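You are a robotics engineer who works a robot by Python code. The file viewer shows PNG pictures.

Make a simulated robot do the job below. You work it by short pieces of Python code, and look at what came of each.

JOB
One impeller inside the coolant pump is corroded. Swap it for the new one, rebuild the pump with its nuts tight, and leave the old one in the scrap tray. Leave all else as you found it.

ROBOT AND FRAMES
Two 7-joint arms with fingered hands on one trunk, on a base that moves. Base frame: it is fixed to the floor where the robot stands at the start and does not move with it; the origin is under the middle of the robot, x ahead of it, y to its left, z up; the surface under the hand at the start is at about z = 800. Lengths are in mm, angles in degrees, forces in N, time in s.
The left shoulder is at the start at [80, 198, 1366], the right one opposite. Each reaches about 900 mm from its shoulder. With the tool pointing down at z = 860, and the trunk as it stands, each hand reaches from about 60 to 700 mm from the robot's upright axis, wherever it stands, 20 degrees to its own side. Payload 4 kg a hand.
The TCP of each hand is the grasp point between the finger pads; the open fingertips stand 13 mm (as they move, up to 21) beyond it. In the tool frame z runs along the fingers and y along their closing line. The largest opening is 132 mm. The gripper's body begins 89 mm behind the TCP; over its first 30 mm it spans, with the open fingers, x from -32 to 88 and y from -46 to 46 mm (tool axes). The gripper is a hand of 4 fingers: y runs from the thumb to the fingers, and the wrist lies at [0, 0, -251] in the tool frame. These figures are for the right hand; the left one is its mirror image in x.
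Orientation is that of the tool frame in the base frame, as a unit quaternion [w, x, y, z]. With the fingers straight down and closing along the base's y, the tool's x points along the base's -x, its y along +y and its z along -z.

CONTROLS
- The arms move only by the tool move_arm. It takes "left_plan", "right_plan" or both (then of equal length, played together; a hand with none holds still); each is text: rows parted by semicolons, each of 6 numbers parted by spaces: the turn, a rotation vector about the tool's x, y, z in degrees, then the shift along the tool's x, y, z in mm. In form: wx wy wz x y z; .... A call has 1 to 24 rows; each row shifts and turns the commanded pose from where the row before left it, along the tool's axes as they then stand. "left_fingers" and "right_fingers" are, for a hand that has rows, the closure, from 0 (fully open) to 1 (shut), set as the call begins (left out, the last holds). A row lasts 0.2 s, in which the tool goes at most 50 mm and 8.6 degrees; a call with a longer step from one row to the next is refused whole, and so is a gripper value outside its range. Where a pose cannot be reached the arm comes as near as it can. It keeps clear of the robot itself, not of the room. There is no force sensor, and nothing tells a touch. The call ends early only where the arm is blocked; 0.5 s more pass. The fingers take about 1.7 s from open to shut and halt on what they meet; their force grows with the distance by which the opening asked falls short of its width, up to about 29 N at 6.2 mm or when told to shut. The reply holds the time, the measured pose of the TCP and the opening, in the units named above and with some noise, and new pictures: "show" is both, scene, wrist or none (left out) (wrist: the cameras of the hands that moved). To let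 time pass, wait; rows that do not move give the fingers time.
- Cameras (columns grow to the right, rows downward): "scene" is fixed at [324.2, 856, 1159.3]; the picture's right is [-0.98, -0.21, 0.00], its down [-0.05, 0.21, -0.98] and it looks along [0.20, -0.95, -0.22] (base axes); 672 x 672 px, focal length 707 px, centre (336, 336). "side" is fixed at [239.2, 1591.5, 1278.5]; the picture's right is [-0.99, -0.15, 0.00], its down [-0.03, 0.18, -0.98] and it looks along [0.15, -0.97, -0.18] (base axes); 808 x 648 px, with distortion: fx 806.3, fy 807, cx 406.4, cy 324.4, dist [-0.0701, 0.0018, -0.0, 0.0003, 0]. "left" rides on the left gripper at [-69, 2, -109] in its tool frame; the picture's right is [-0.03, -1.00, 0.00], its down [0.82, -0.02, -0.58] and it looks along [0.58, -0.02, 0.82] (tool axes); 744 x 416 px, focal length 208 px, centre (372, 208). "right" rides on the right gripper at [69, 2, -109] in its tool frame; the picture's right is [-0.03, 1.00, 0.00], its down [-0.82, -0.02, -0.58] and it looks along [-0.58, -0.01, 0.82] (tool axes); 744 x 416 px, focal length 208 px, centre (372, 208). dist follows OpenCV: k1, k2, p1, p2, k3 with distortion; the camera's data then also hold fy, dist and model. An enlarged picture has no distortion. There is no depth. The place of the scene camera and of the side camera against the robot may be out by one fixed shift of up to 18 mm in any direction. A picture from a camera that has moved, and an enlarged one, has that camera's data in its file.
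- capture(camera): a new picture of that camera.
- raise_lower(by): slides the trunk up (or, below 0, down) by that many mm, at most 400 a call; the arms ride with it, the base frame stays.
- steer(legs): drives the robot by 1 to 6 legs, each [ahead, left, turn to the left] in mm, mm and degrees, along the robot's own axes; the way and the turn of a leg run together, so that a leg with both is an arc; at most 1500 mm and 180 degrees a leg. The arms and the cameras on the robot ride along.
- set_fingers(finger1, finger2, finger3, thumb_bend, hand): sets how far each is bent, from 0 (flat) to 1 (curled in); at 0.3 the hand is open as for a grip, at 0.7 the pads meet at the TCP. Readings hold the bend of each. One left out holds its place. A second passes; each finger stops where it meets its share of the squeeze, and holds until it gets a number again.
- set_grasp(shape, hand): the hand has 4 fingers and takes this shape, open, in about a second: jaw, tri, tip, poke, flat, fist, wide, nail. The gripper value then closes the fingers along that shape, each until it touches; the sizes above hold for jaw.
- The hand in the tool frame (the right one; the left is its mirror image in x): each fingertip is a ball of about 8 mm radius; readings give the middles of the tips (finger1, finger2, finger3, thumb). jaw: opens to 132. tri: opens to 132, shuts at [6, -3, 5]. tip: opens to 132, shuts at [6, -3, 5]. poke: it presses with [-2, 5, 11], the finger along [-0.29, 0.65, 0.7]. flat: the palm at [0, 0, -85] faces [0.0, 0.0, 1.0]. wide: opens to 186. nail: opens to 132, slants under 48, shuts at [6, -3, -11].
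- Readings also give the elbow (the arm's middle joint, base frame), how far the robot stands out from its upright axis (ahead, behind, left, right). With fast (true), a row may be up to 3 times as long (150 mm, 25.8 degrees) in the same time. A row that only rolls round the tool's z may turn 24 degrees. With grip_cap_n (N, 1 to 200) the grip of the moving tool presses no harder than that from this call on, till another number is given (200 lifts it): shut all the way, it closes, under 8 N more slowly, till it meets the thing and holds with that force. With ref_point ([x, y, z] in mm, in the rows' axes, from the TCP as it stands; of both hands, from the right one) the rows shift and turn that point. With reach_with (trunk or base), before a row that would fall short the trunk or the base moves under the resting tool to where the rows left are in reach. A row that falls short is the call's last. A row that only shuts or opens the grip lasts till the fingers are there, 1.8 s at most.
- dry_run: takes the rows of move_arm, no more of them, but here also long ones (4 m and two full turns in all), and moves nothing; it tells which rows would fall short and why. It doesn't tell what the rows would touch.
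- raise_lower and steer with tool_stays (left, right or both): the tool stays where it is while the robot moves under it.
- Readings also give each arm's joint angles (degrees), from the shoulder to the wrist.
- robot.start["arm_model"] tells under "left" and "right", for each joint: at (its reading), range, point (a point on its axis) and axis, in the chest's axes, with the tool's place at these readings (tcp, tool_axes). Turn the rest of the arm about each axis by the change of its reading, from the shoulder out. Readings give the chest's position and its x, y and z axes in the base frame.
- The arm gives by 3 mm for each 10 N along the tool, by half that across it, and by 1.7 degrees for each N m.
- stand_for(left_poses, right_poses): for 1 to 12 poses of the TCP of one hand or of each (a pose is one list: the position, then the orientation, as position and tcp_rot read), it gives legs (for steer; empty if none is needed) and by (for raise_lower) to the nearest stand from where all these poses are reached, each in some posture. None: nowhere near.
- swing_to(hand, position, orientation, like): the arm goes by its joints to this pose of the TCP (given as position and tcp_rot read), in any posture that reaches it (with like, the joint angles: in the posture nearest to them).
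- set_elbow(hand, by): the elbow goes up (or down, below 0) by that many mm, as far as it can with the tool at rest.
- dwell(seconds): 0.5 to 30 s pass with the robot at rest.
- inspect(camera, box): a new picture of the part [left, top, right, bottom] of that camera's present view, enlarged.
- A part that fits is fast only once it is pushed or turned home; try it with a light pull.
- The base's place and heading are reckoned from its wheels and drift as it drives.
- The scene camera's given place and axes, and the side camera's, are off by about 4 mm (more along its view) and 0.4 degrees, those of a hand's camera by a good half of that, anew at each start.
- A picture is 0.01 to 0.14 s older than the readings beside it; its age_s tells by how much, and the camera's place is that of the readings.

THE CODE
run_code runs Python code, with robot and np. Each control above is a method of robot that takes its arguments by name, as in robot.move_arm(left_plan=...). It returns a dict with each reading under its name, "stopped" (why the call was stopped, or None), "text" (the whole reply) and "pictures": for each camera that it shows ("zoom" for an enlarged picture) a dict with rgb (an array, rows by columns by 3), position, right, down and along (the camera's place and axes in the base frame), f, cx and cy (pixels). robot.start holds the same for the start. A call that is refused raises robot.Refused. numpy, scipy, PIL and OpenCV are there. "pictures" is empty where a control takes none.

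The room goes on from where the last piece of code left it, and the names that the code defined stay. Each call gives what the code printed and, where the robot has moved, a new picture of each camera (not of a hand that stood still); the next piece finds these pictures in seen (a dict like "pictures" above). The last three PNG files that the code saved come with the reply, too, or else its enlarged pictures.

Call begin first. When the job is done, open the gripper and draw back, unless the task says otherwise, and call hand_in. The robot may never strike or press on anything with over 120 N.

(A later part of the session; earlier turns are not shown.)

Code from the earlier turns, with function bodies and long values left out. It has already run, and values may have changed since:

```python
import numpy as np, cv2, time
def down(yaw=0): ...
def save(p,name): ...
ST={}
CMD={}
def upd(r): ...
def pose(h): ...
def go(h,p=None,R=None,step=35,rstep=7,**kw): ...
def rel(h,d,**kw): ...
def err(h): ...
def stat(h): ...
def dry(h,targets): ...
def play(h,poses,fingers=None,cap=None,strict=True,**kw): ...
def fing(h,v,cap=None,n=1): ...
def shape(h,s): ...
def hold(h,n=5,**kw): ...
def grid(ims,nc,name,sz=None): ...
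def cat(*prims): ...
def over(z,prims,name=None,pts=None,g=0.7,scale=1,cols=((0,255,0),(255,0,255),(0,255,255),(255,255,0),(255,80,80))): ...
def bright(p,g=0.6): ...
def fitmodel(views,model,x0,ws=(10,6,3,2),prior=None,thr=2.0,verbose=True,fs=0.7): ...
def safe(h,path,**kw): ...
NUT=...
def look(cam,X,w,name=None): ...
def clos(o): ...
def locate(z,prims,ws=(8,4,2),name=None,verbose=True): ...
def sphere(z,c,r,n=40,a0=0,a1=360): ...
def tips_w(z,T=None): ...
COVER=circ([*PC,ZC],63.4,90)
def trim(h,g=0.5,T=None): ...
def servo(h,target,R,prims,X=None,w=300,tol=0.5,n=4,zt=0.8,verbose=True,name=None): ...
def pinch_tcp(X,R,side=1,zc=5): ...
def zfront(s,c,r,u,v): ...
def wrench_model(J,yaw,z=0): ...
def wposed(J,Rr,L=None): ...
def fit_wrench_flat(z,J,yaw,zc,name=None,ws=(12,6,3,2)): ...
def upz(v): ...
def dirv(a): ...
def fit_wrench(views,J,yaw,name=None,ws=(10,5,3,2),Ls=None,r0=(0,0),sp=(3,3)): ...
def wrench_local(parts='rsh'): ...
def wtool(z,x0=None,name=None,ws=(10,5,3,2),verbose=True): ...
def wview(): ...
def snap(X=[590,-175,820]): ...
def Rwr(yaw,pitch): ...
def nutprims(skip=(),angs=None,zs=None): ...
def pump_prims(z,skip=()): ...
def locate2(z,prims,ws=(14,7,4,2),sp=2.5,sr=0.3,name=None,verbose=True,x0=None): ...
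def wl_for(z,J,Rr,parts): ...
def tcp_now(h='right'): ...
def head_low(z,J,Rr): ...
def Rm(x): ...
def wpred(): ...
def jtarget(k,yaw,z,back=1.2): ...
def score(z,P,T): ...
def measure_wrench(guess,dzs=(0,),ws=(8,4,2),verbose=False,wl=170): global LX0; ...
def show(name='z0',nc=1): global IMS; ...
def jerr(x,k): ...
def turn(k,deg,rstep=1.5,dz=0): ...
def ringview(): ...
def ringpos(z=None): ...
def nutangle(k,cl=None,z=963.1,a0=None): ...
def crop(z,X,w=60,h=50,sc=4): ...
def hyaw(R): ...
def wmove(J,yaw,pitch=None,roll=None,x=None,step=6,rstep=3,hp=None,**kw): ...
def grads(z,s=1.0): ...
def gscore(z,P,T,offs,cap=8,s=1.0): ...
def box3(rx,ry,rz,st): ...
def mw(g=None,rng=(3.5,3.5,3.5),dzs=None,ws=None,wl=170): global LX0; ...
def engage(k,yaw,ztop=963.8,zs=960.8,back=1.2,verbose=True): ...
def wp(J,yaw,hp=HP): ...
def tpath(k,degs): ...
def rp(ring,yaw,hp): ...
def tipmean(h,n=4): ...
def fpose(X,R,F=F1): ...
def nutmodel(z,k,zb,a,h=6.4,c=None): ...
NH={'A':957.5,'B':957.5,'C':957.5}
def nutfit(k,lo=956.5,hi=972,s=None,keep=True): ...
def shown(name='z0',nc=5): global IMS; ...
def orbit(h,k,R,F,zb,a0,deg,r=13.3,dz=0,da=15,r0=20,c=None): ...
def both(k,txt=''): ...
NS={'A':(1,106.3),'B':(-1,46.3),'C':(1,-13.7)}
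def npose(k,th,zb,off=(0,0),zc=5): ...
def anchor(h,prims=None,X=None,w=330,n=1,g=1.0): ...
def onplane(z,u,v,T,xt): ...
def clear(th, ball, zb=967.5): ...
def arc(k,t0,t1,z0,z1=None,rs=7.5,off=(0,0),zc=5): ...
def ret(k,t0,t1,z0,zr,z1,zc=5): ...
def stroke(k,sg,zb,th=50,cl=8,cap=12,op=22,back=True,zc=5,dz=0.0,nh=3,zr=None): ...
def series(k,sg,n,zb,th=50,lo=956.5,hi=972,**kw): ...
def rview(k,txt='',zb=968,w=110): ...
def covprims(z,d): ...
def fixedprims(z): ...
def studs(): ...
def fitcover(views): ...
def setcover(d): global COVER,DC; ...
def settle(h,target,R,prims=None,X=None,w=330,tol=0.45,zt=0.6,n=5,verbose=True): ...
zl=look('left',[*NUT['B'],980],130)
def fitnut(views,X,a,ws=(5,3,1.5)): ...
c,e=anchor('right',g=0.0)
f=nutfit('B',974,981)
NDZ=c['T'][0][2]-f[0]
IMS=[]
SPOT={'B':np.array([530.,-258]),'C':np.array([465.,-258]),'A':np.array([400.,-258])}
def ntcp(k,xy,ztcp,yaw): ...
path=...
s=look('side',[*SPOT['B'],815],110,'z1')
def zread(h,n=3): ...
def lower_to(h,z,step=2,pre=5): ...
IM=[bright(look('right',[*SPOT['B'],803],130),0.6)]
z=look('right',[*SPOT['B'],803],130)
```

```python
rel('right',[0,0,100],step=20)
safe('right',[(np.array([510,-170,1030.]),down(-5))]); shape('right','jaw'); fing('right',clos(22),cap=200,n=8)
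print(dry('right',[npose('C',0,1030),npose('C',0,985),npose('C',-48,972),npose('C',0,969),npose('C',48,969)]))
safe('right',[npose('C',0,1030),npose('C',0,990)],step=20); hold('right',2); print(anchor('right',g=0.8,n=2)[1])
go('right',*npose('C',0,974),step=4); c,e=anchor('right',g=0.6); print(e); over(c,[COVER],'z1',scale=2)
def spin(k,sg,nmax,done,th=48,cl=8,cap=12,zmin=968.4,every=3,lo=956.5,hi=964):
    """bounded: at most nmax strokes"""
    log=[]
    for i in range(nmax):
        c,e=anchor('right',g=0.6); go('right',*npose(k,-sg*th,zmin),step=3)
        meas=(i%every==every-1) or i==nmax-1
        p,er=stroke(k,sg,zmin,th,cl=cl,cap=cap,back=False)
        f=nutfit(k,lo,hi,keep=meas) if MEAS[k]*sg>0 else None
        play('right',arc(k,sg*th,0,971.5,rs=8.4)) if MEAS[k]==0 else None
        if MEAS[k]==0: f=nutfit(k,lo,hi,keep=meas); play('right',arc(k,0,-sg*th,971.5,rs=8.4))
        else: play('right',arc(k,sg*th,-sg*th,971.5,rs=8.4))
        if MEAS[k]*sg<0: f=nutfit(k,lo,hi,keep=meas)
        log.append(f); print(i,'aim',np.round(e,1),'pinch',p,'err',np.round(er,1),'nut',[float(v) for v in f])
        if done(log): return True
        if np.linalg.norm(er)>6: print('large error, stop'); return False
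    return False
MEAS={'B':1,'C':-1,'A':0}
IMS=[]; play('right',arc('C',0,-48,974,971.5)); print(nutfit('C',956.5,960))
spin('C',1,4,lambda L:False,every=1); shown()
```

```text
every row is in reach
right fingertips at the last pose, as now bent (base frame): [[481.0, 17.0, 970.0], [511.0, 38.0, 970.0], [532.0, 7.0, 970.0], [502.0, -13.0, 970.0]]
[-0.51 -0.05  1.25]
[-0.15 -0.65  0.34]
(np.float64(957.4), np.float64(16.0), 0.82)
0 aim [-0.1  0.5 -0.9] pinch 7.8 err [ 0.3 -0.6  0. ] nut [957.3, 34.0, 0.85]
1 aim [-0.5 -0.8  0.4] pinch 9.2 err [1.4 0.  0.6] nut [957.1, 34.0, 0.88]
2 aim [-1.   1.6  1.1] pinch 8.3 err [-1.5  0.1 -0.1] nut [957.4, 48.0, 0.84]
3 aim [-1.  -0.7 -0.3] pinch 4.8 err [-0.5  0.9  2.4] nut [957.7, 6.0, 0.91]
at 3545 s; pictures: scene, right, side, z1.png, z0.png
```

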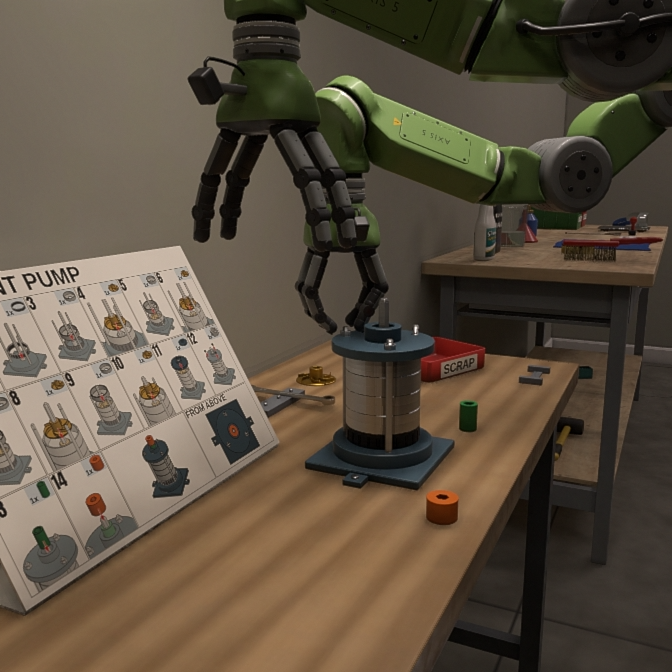

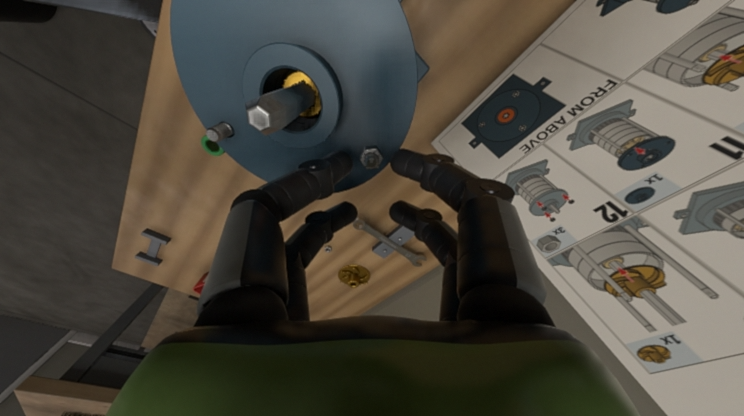

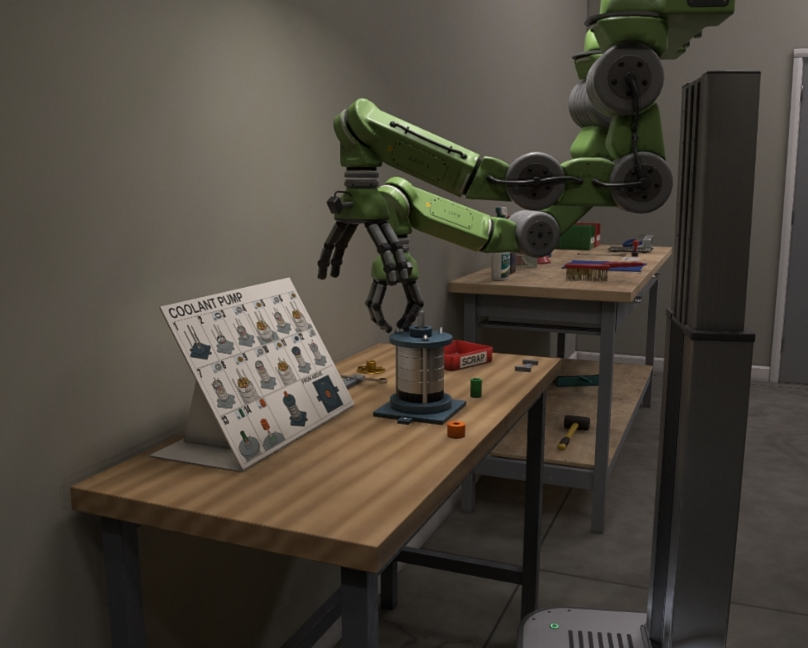

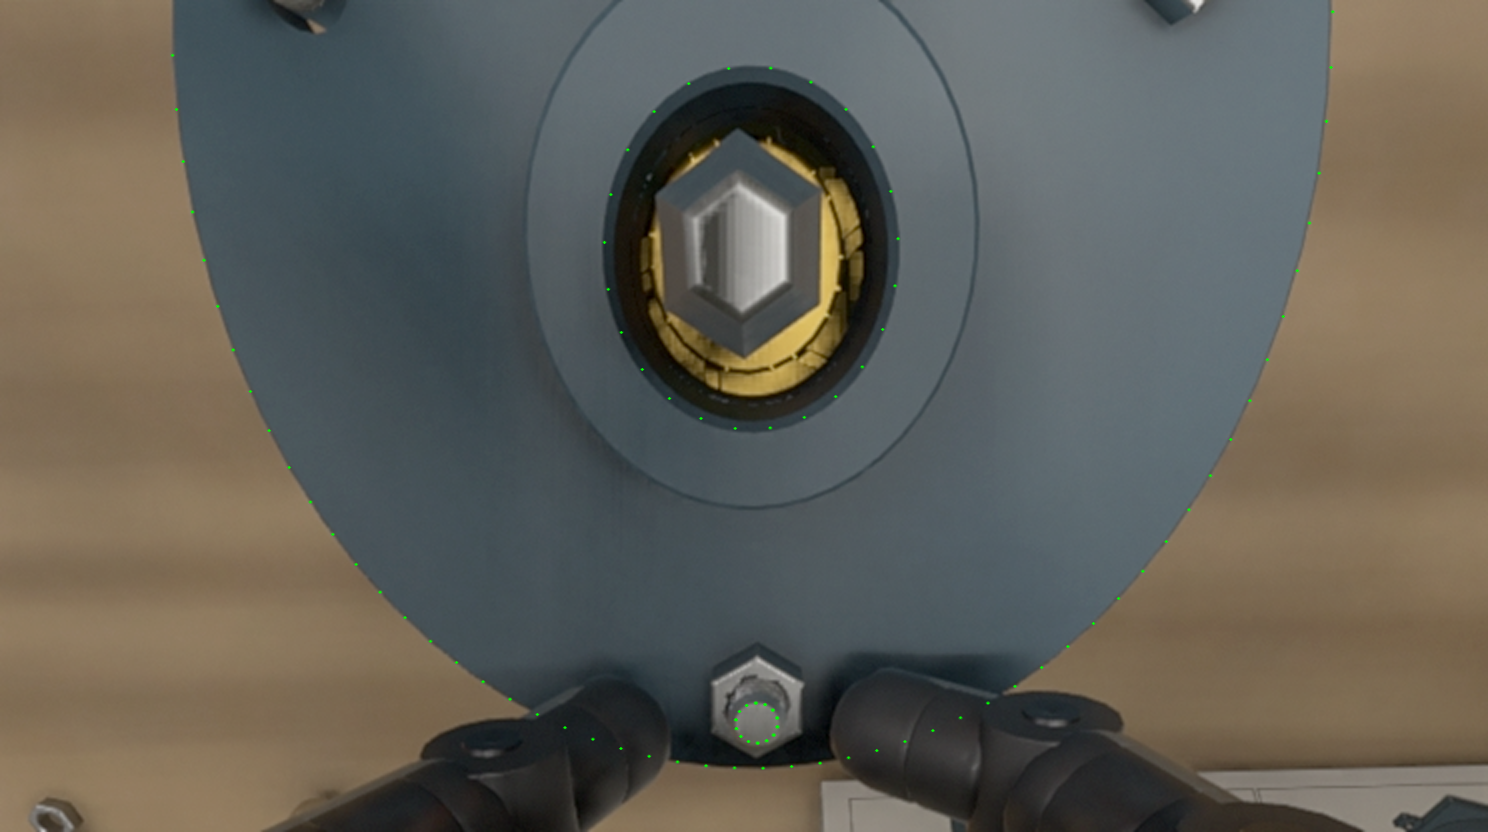

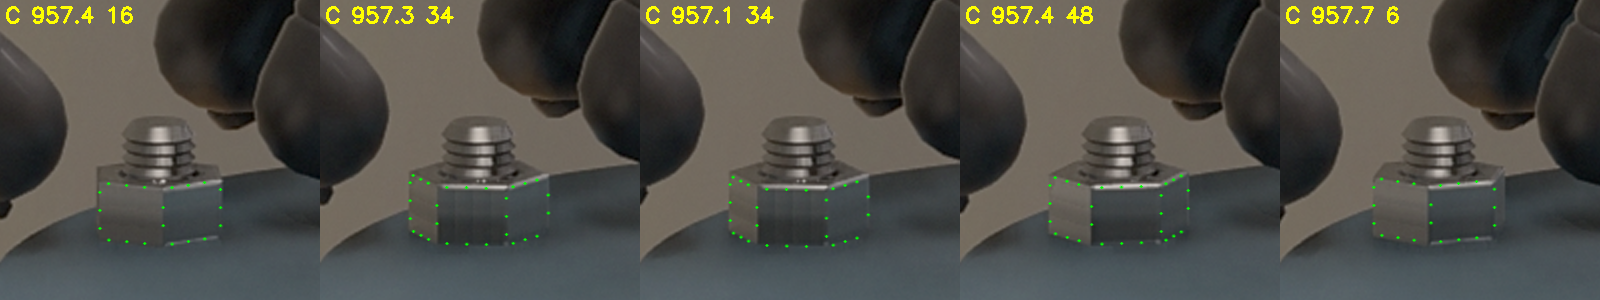

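```python
def toshape(k,sh,op):
    zc=5 if SHAPE[0]=='jaw' else -11
    th=(hyaw(CMD['right'][1])-NS[k][1]+180)%360-180
    zb=CMD['right'][0][2]-zc
    go('right',*npose(k,th,max(zb,973),zc=zc),step=3); play('right',arc(k,th,0,max(zb,973),zc=zc)); go('right',*npose(k,0,980),step=5)
    shape('right',sh); fing('right',clos(op),cap=200,n=8); SHAPE[0]=sh
SHAPE=['jaw']
def nstroke(k,sg,t0,t1,zb,cl=3,cap=10,op=23,dz=0,nh=3):
    h='right'; zc=-11
    play(h,[npose(k,t0,zb,zc=zc)]*nh+arc(k,t0,t1,zb,zb+dz,rs=8.4,zc=zc),fingers=clos(cl),cap=cap)
    tp=np.array(ST['right_fingertips']); i,j=(0,3) if NS[k][0]>0 else (1,2)
    info=(float(round(tp[i,1]-tp[j,1]-16,1)),np.round(err(h)[0],1))
    play(h,[CMD[h],CMD[h],npose(k,t1,zb+dz+2,zc=zc)],fingers=clos(op))
    return info
def startang(k,a,sg,th):
    """hand angle in [-th,th], nearest to the start end, at which the pinch meets the flats"""
    t=(a-(NS[k][1]+90))%60; c=[t+60*i for i in range(-2,2) if abs(t+60*i)<=th+3]
    return min(c) if sg>0 else max(c)
def nspin(k,sg,nmax,done,th=44,every=1,lo=956.5,hi=964,zup=10.6,**kw):
    log=[]; zc=-11; tm=MEAS[k]*40
    def goto(t,zb):
        t0=(hyaw(CMD['right'][1])-NS[k][1]+180)%360-180; z0=CMD['right'][0][2]-zc
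        play('right',arc(k,t0,t,max(z0,zb),zb,rs=8.4,zc=zc))
    goto(tm,max(NH[k]+zup+2,970)); f=nutfit(k,lo,hi,keep=False)
    for i in range(nmax):
        zb=max(f[0],957.4)+zup-0.25*(f[0]-957.4); t0=startang(k,f[1],sg,th)
        goto(t0,zb+2); c,e=anchor('right',g=0.6); go('right',*npose(k,t0,zb,zc=zc),step=3)
        p,er=nstroke(k,sg,t0,sg*th,zb,**kw)
        goto(tm,zb+2); f=nutfit(k,lo,hi,keep=(i%every==every-1))
        log.append(f); print(i,'t0',round(t0),'aim',np.round(e,1),'pinch',p,'err',er,'nut',[float(v) for v in f])
        if done(log): return True
        if np.linalg.norm(er)>5: print('large error, stop'); return False
    return False
toshape('C','nail',23); IMS=[]
nspin('C',1,4,lambda L:False); shown()
```

```text
0 t0 -12 aim [-0.8  0.5 -0.3] pinch 8.7 err [ 1.5 -0.6  2.1] nut [957.9, 0.0, 0.79]
1 t0 -16 aim [-0.  -0.3 -0.2] pinch 7.8 err [-0.1  1.9  0.4] nut [958.1, 58.0, 0.82]
2 t0 -18 aim [-0.1  0.4  0. ] pinch 8.3 err [0.6 1.7 2.4] nut [957.9, 4.0, 0.87]
3 t0 -12 aim [-0.7 -0.2  0.4] pinch 6.6 err [1.1 1.1 1.2] nut [958.3, 2.0, 0.85]
at 3592 s; pictures: scene, right, side, z0.png
```

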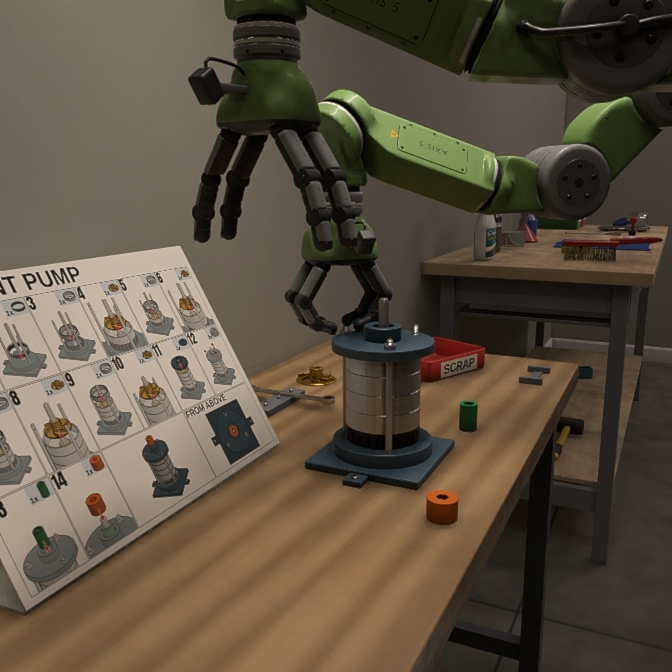

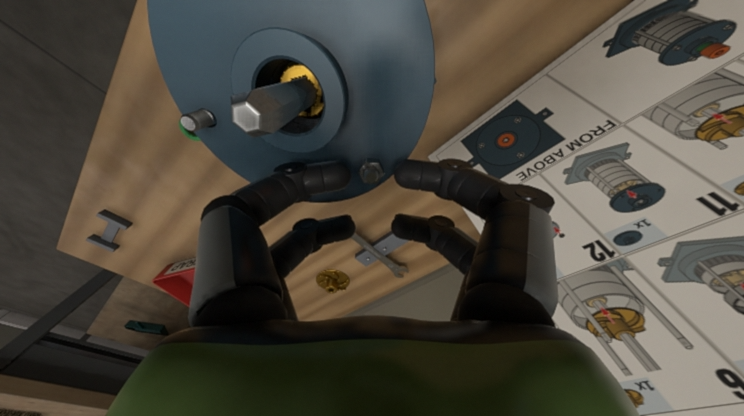

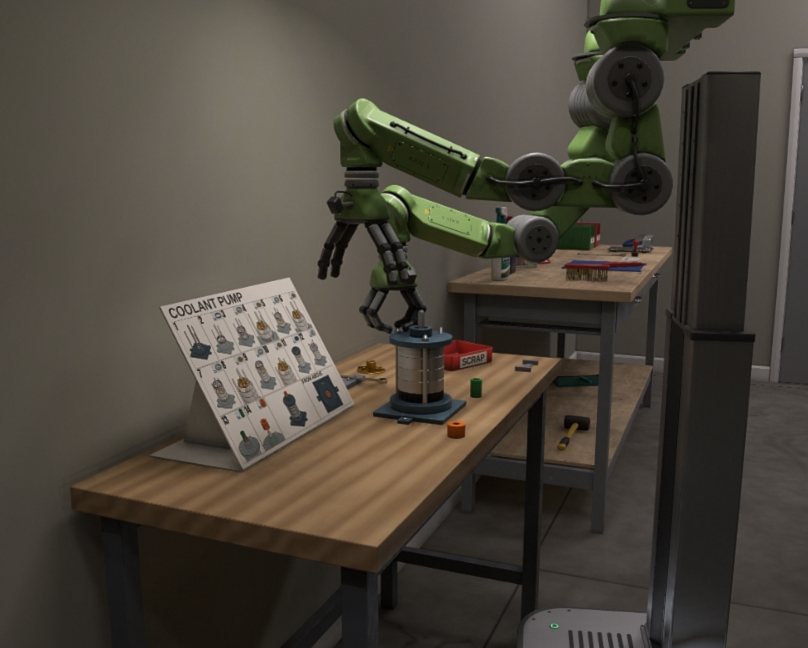

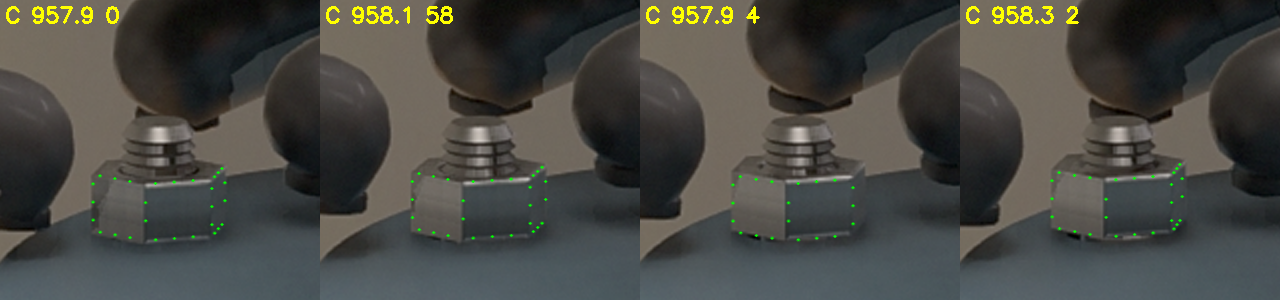

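```python
IMS=[]
top=lambda L: len(L)>=3 and min(l[0] for l in L[-3:])>=961.6
print(nspin('C',1,22,top,every=2)); shown()
```

```text
0 t0 -18 aim [-0.1  0.8 -0.5] pinch 7.3 err [ 0.5 -0.   1.8] nut [958.8, 4.0, 0.88]
1 t0 -12 aim [0.1 0.  0. ] pinch 7.8 err [0.3 2.1 1.6] nut [958.7, 58.0, 0.9]
2 t0 -18 aim [0.  0.5 0.7] pinch 7.8 err [1.4 0.5 2.1] nut [959.1, 4.0, 0.88]
3 t0 -12 aim [-0.1  0.3  0.5] pinch 8.9 err [0.4 0.1 1.4] nut [959.1, 56.0, 0.82]
4 t0 -20 aim [ 0.3 -0.3 -0. ] pinch 6.9 err [-0.7  0.7  2.2] nut [959.6, 4.0, 0.86]
5 t0 -12 aim [-0.3  0.6 -0.3] pinch 8.0 err [0.5 0.7 0.2] nut [959.9, 4.0, 0.82]
6 t0 -12 aim [-0.9  0.1 -0.1] pinch 7.2 err [0.2 1.1 3.2] nut [959.8, 58.0, 0.78]
7 t0 -18 aim [0.6 0.6 0.7] pinch 7.9 err [-0.   0.7  1.1] nut [960.0, 4.0, 0.81]
8 t0 -12 aim [ 0.3  0.2 -0.2] pinch 7.4 err [1.1 0.1 1.4] nut [960.5, 0.0, 0.86]
9 t0 -16 aim [-1.2 -0.  -0.4] pinch 7.9 err [1.4 0.5 2. ] nut [960.6, 4.0, 0.87]
10 t0 -12 aim [0.  1.  0.3] pinch 7.5 err [0.2 0.4 1. ] nut [960.9, 58.0, 0.83]
11 t0 -18 aim [-0.7 -0.1  0.3] pinch 7.8 err [1.5 0.7 0.7] nut [961.1, 0.0, 0.86]
12 t0 -16 aim [-0.2  0.5 -0.4] pinch 7.2 err [-0.2 -0.2  1.8] nut [961.1, 4.0, 0.91]
13 t0 -12 aim [ 0.5  1.1 -0.1] pinch 7.1 err [ 0.6  1.  -0.2] nut [961.2, 4.0, 0.91]
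14 t0 -12 aim [-0.4  1.1  0.5] pinch 8.3 err [1.6 0.4 1.2] nut [961.3, 4.0, 0.86]
15 t0 -12 aim [ 0.3 -0.4 -0.7] pinch 8.9 err [ 1.1 -0.   2. ] nut [961.7, 0.0, 0.83]
16 t0 -16 aim [-0.5  0.9 -0.1] pinch 7.3 err [0.3 0.1 2.1] nut [961.8, 4.0, 0.93]
17 t0 -12 aim [-0.7 -0.5  0.2] pinch 6.7 err [-0.4  1.1  1.4] nut [962.2, 4.0, 0.88]
True
at 3763 s; pictures: scene, side, z0.png
```

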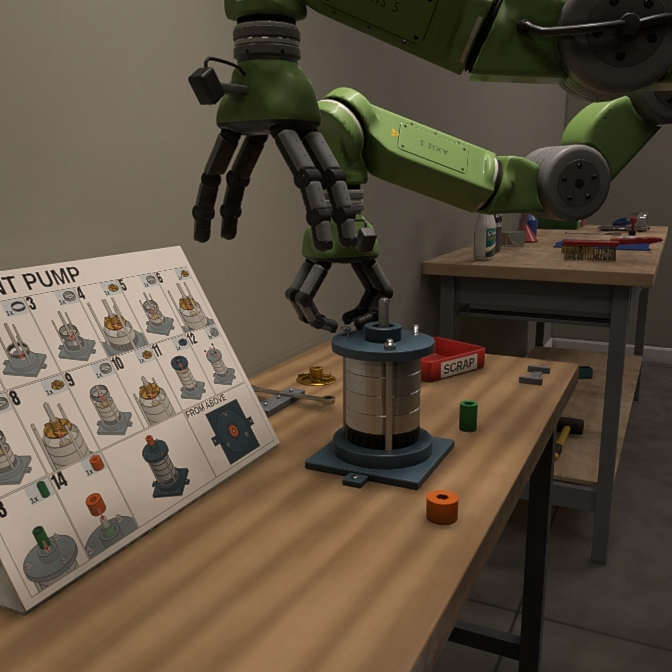

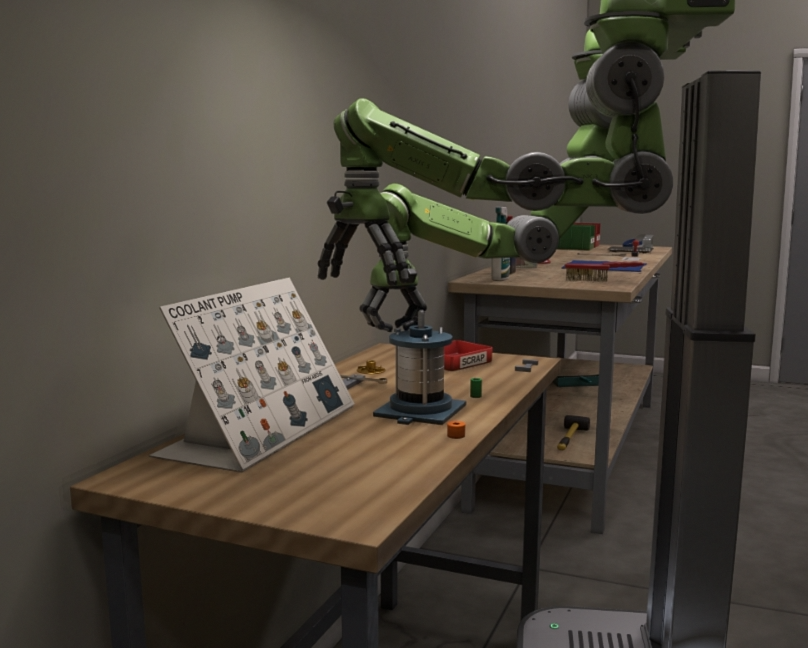

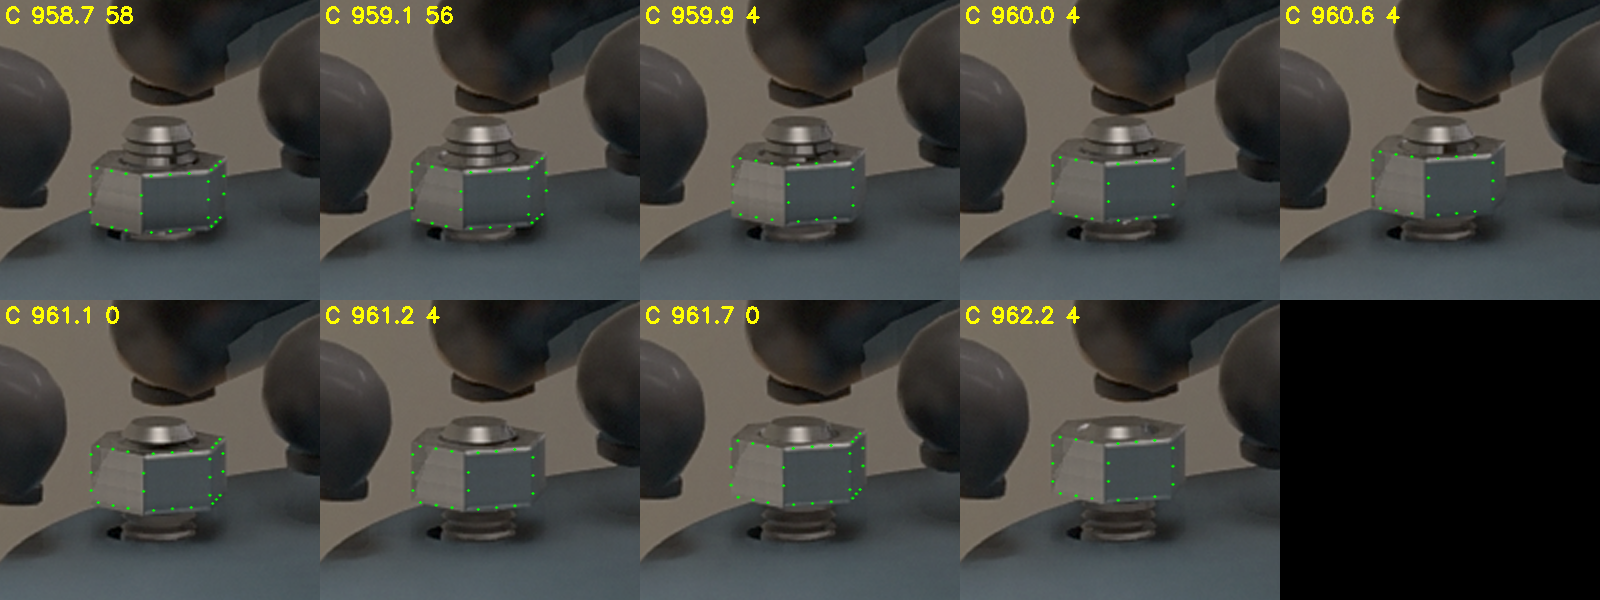

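```python
IMS=[]
nspin('C',1,2,lambda L:False); IMS=[]
def takenut(k,a,zb=970.2,tw=20):
    zc=-11; t0=startang(k,a,1,30); t=(hyaw(CMD['right'][1])-NS[k][1]+180)%360-180
    play('right',arc(k,t,t0,CMD['right'][0][2]-zc,zb+2,zc=zc)); c,e=anchor('right',g=0.6)
    go('right',*npose(k,t0,zb,zc=zc),step=1.5); c=settle('right',*npose(k,t0,zb,zc=zc),tol=0.7,zt=0.7,n=3)
    fing('right',1.0,cap=5,n=1); hold('right',2); print(ST['right_fingertips']); rview(k,'shut')
    play('right',arc(k,t0,t0+tw,zb,zb+3,rs=4,zc=zc)); print(ST['right_fingertips'],err('right')); rview(k,'up3')
    rel('right',[0,0,3],step=1); print(ST['right_fingertips'],err('right')); rview(k,'up6')
takenut('C',2)
grid(IMS,3,'z0'); IMS=[]
```

```text
0 t0 -12 aim [0.3 0.7 0.3] pinch 8.2 err [0.7 0.3 0.4] nut [962.5, 4.0, 0.84]
1 t0 -12 aim [ 0.9  0.7 -0.6] pinch 7.7 err [ 1.4 -0.6  0.3] nut [962.4, 4.0, 0.96]
  e [-0.36 -0.11  0.49]
[[18.5, 12.4, -10.7], [-18.2, 6.2, -12.1], [-18.1, -5.4, -12.2], [18.7, -12.9, -10.1]]
[[17.6, 11.0, -10.7], [-18.2, 6.2, -12.1], [-18.1, -5.4, -12.2], [18.8, -11.4, -11.1]] (array([ 0.5 , -0.11,  0.9 ]), array([-0.34,  0.02, -0.26]))
[[17.6, 11.0, -10.7], [-18.2, 6.2, -12.1], [-18.1, -5.4, -12.2], [18.8, -11.4, -11.1]] (array([ 0.  ,  2.59, -1.3 ]), array([-0.23,  0.02, -0.26]))
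at 3788 s; pictures: scene, right, side, z0.png
```

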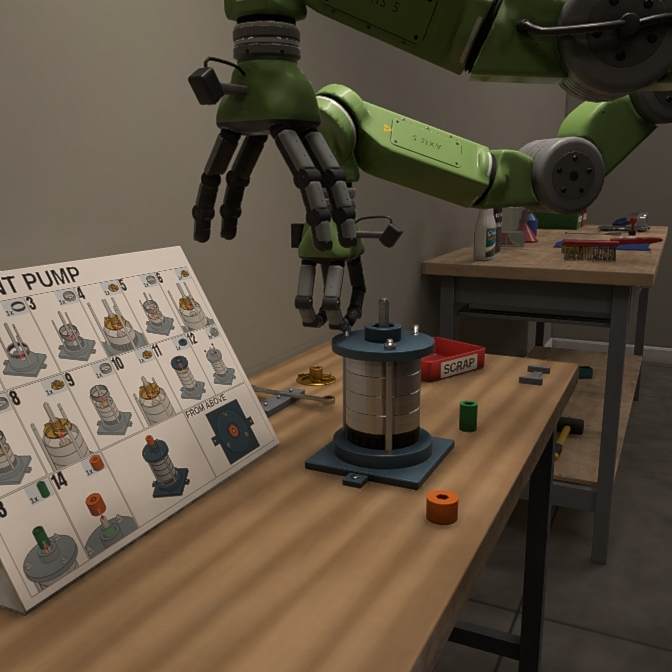

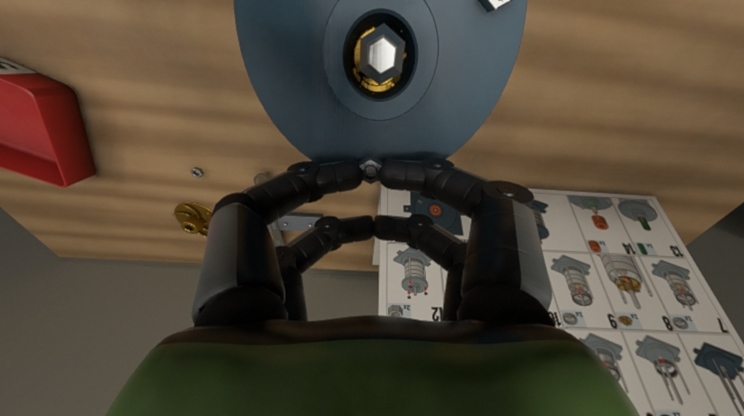

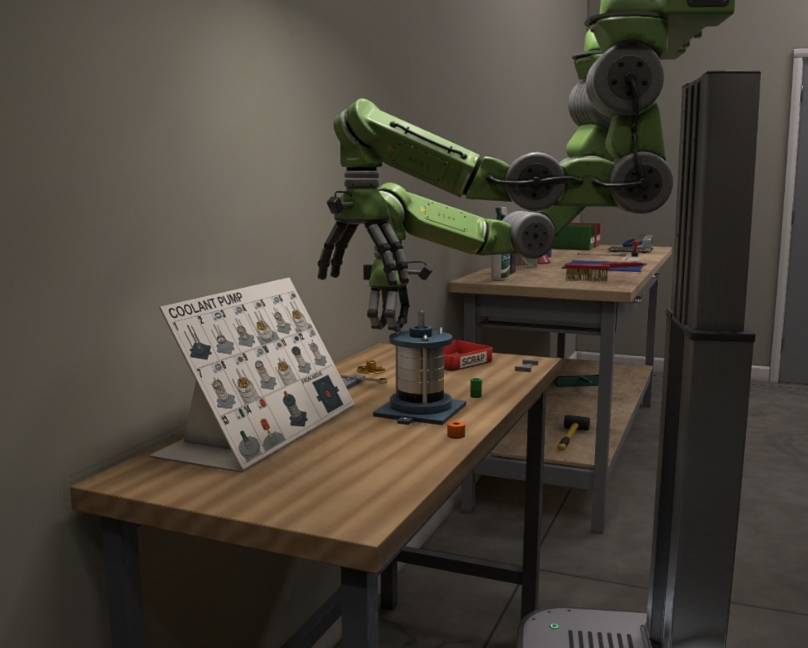

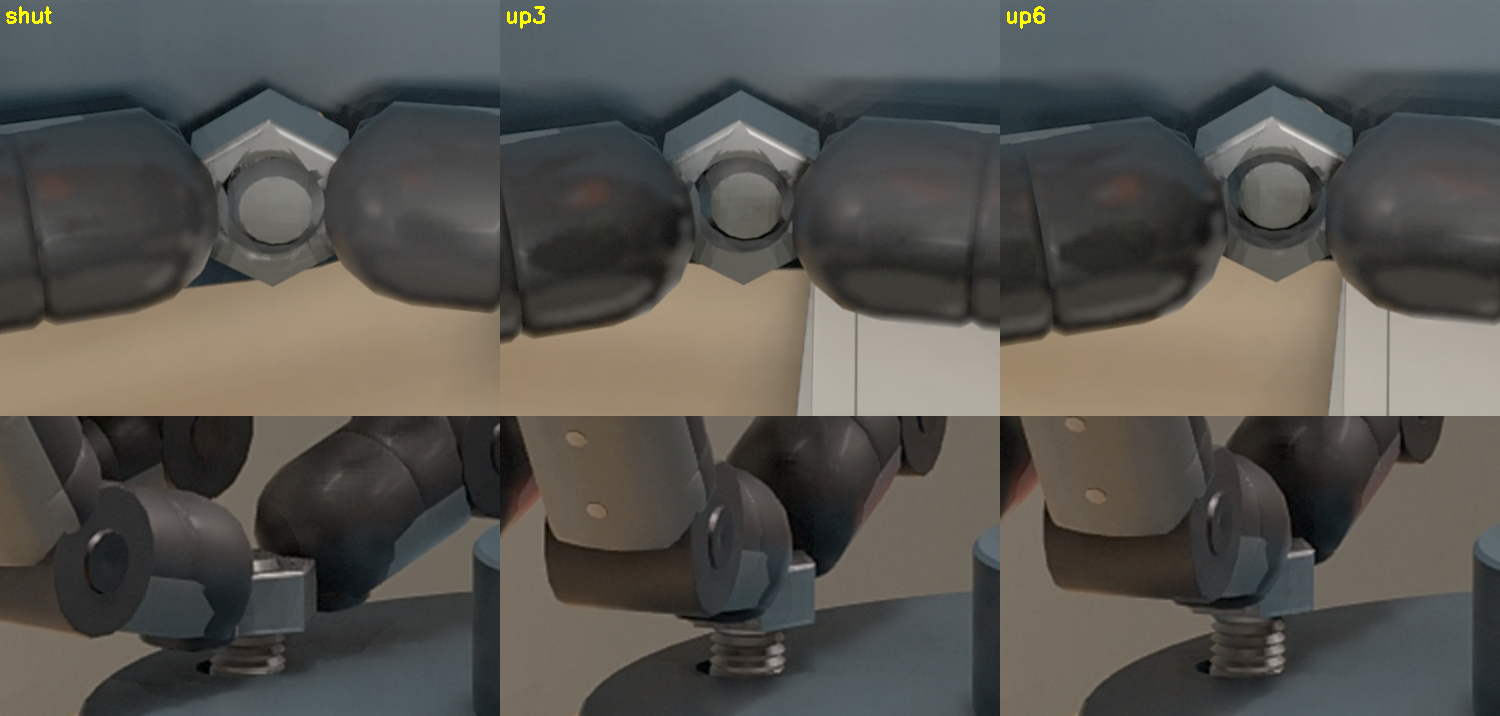

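```python
IMS=[]; k='C'
rel('right',[0,0,-2.5],step=1); fing('right',clos(23),cap=5,n=3); rel('right',[0,0,-1],step=1)
t=(hyaw(CMD['right'][1])-NS[k][1]+180)%360-180
play('right',arc(k,t,-35,973,zc=-11)); f=nutfit(k,960,966,keep=False); print(f)
def takenut(k,a,zb=968.6,tw=15,cap=7):
    zc=-11; t0=startang(k,a,1,30); t=(hyaw(CMD['right'][1])-NS[k][1]+180)%360-180
    play('right',arc(k,t,t0,CMD['right'][0][2]-zc,zb+2,zc=zc)); c,e=anchor('right',g=0.6)
    go('right',*npose(k,t0,zb,zc=zc),step=1.5); c=settle('right',*npose(k,t0,zb,zc=zc),tol=0.7,zt=0.7,n=3)
    fing('right',1.0,cap=cap,n=1); hold('right',2); print(ST['right_fingertips']); rview(k,'shut')
    play('right',arc(k,t0,t0+tw,zb,zb+4,rs=4,zc=zc)); print(ST['right_fingertips'],err('right')); rview(k,'up4')
    rel('right',[0,0,3],step=1); print(ST['right_fingertips'],err('right')); rview(k,'up7')
takenut('C',f[1]); grid(IMS,3,'z0'); IMS=[]
```

```text
(np.float64(961.9), np.float64(20.0), 0.98)
  e [0.22 0.45 0.14]
[[18.0, 12.3, -10.8], [-18.1, 4.7, -10.9], [-17.5, -7.2, -10.4], [18.9, -12.9, -10.8]]
[[18.0, 12.3, -10.8], [-18.1, 4.7, -10.9], [-17.6, -6.9, -10.9], [18.9, -12.9, -10.8]] (array([0.39, 0.91, 0.6 ]), array([-0.21, -0.35,  0.16]))
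[[18.0, 12.3, -10.8], [-18.1, 4.7, -10.9], [-17.6, -6.9, -10.9], [19.1, -12.4, -10.7]] (array([0.49, 1.01, 0.9 ]), array([-0.22, -0.24, -0.19]))
at 3800 s; pictures: scene, right, side, z0.png
```

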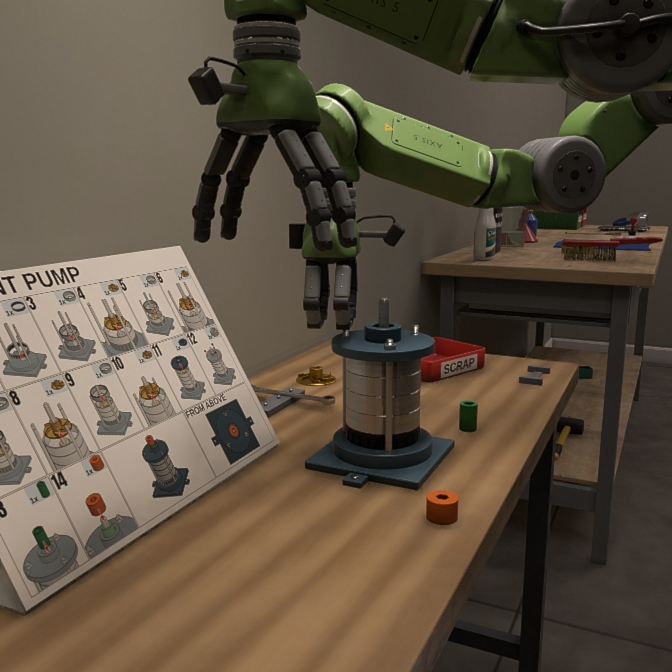

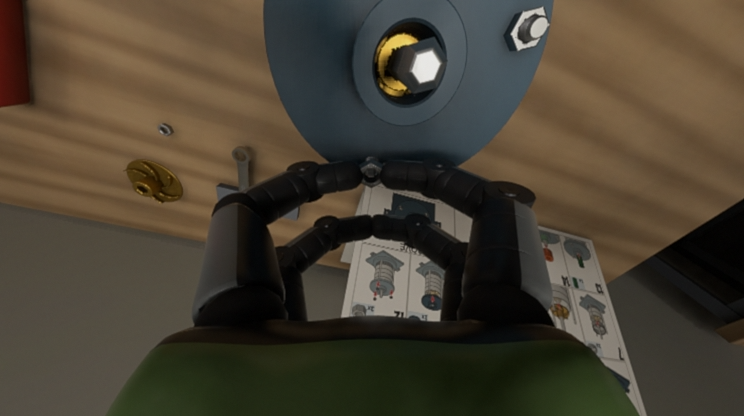

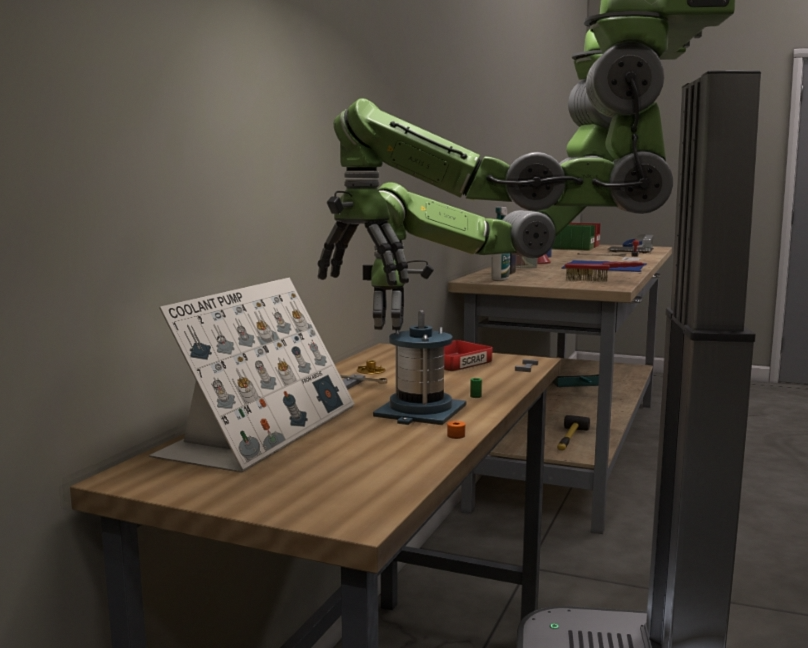

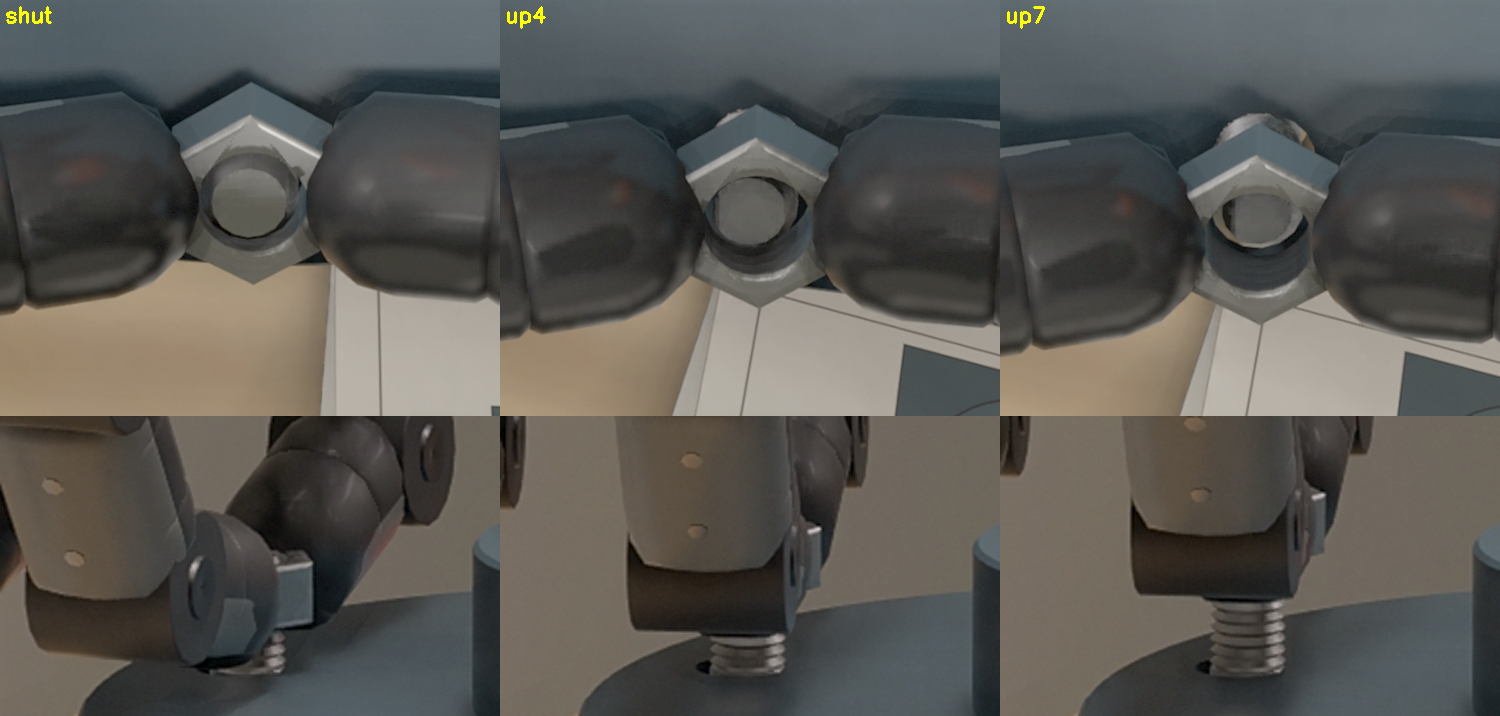

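```python
rel('right',[0,0,12],step=2)
path=[ntcp('C',(500,-70),980,0),ntcp('C',(485,-170),960,0),ntcp('C',SPOT['C'],860,0),ntcp('C',SPOT['C'],822,0)]
safe('right',path,step=14,rstep=3); hold('right',2); stat('right')
IM=[bright(look('right',[*SPOT['C'],815],160),0.6)]
print(lower_to('right',797.9),ST['right_fingertips'])
IM.append(bright(look('right',[*SPOT['C'],803],160),0.6))
fing('right',clos(24),cap=5,n=4); IM.append(bright(look('right',[*SPOT['C'],803],160),0.6))
rel('right',[0,0,25],step=4); z=look('right',[*SPOT['C'],803],160); IM.append(bright(z,0.6)); grid(IM,2,'z0')
```

```text
right pos [ 483.  -259.4  822.5] err [ 0.  -1.4  0.5] [-0.11  0.    0.23] open 3.6 q [8.6, 5.4, 12.0, 72.6, 144.6, 109.3, 46.0] chest 1428.0 t 3809.2
[ 483.25 -260.35  798.35] [[17.7, 11.7, -11.1], [-18.1, 4.7, -10.9], [-17.6, -6.9, -10.9], [17.8, -13.4, -9.8]]
at 3819 s; pictures: scene, right, side, z0.png
```

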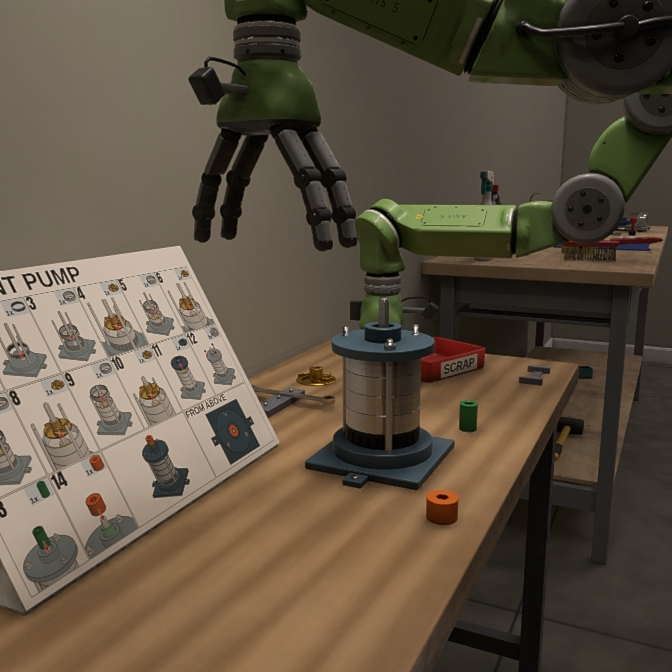

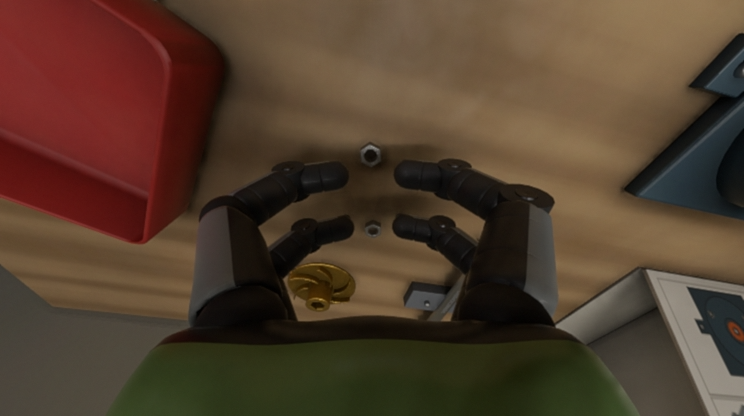

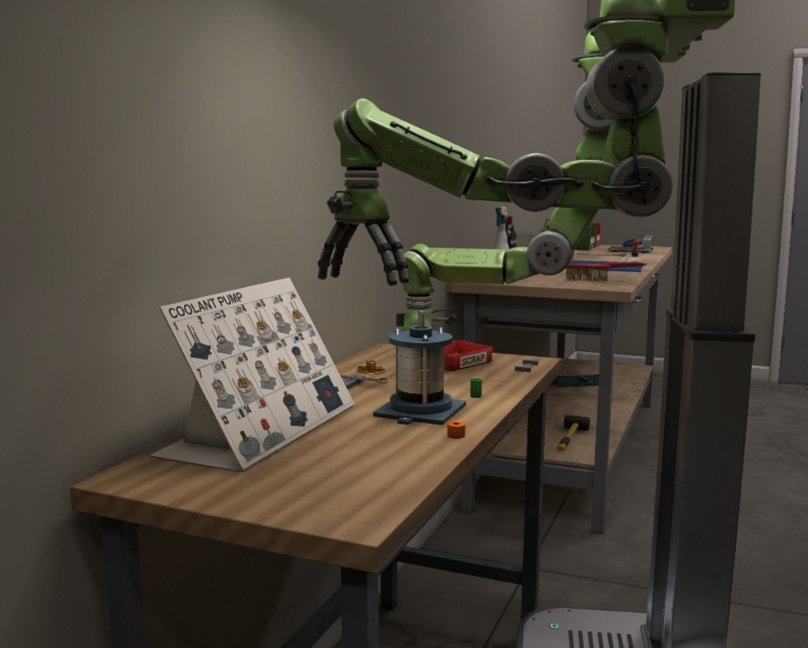

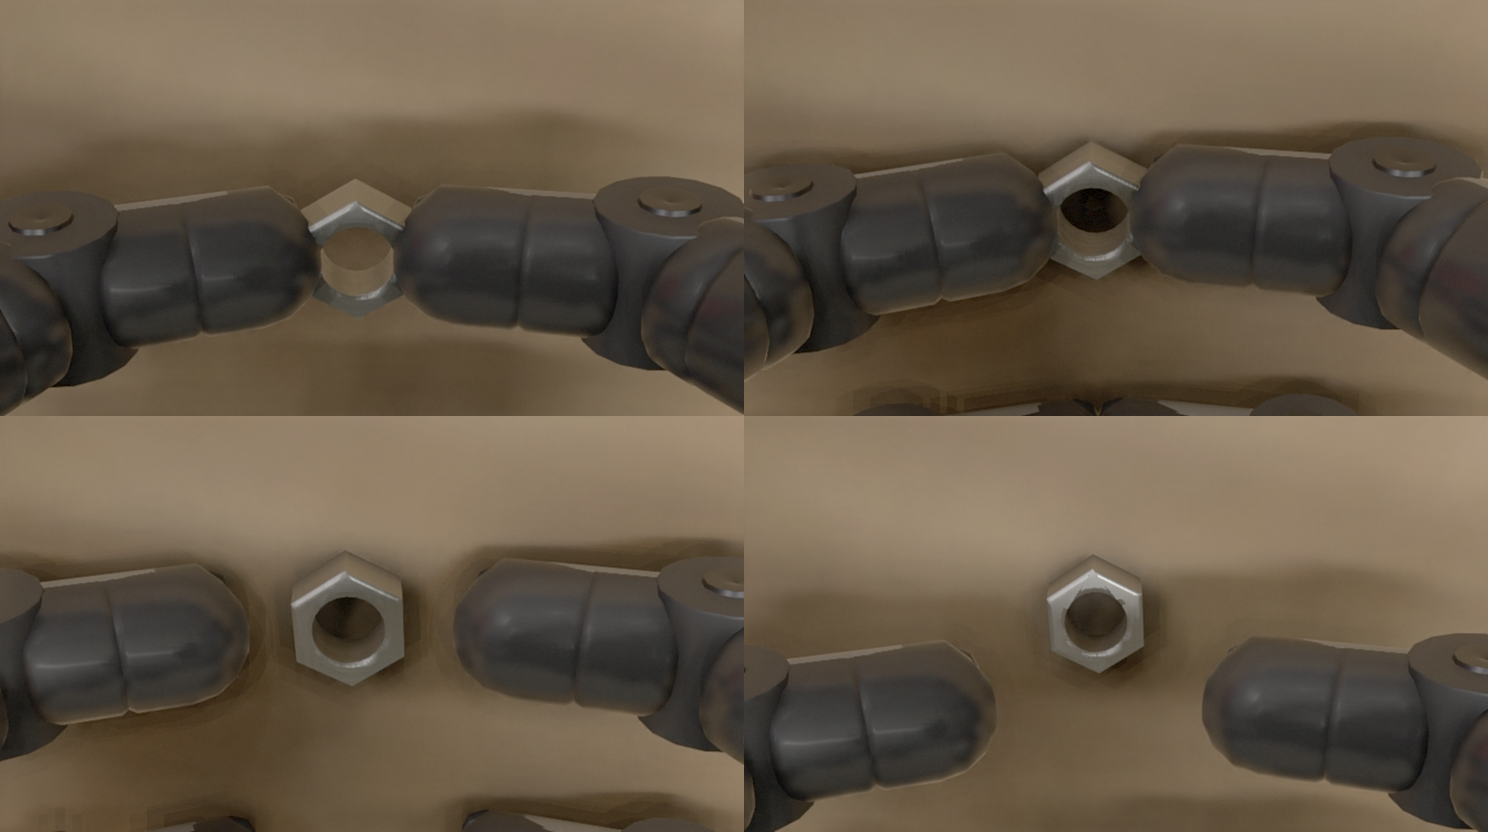

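```python
safe('left',[((545,310,1100),down(64))])
rel('right',[0,0,90],step=20); fing('right',clos(23),cap=200,n=2)
MEAS['A']=-9/40
path=[(np.array([460,-170,1040.]),down(30)),(np.array([430,-30,1060.]),down(75)),npose('A',0,1060,zc=-11),npose('A',0,995,zc=-11)]
print(dry('right',path+[npose('A',t,968,zc=-11) for t in (0,-45,0,45)]))
safe('right',path,step=25); hold('right',2); print(anchor('right',g=0.8,n=2)[1])
go('right',*npose('A',0,974,zc=-11),step=4); c,e=anchor('right',g=0.6); print(e); over(c,[COVER],'z1',scale=2)
IMS=[]; NH['A']=957.5
nspin('A',1,3,lambda L:False); shown()
```

```text
every row is in reach
right fingertips at the last pose, as now bent (base frame): [[417.0, 47.0, 968.0], [386.0, 64.0, 968.0], [405.0, 100.0, 968.0], [437.0, 82.0, 968.0]]
[-0.29 -0.08  0.63]
[ 0.05  0.17 -0.27]
0 t0 0 aim [ 0.1 -1.  -0.5] pinch 7.8 err [-0.1  0.4  0.9] nut [957.6, 2.0, 0.95]
1 t0 -14 aim [ 0.7  0.3 -0.4] pinch 7.4 err [0.2 0.6 0.8] nut [957.8, 2.0, 0.97]
2 t0 -14 aim [-1.1 -0.5 -0.2] pinch 8.4 err [-0.1  0.5  1.9] nut [958.0, 2.0, 0.97]
at 3857 s; pictures: scene, right, left, side, z1.png, z0.png
```

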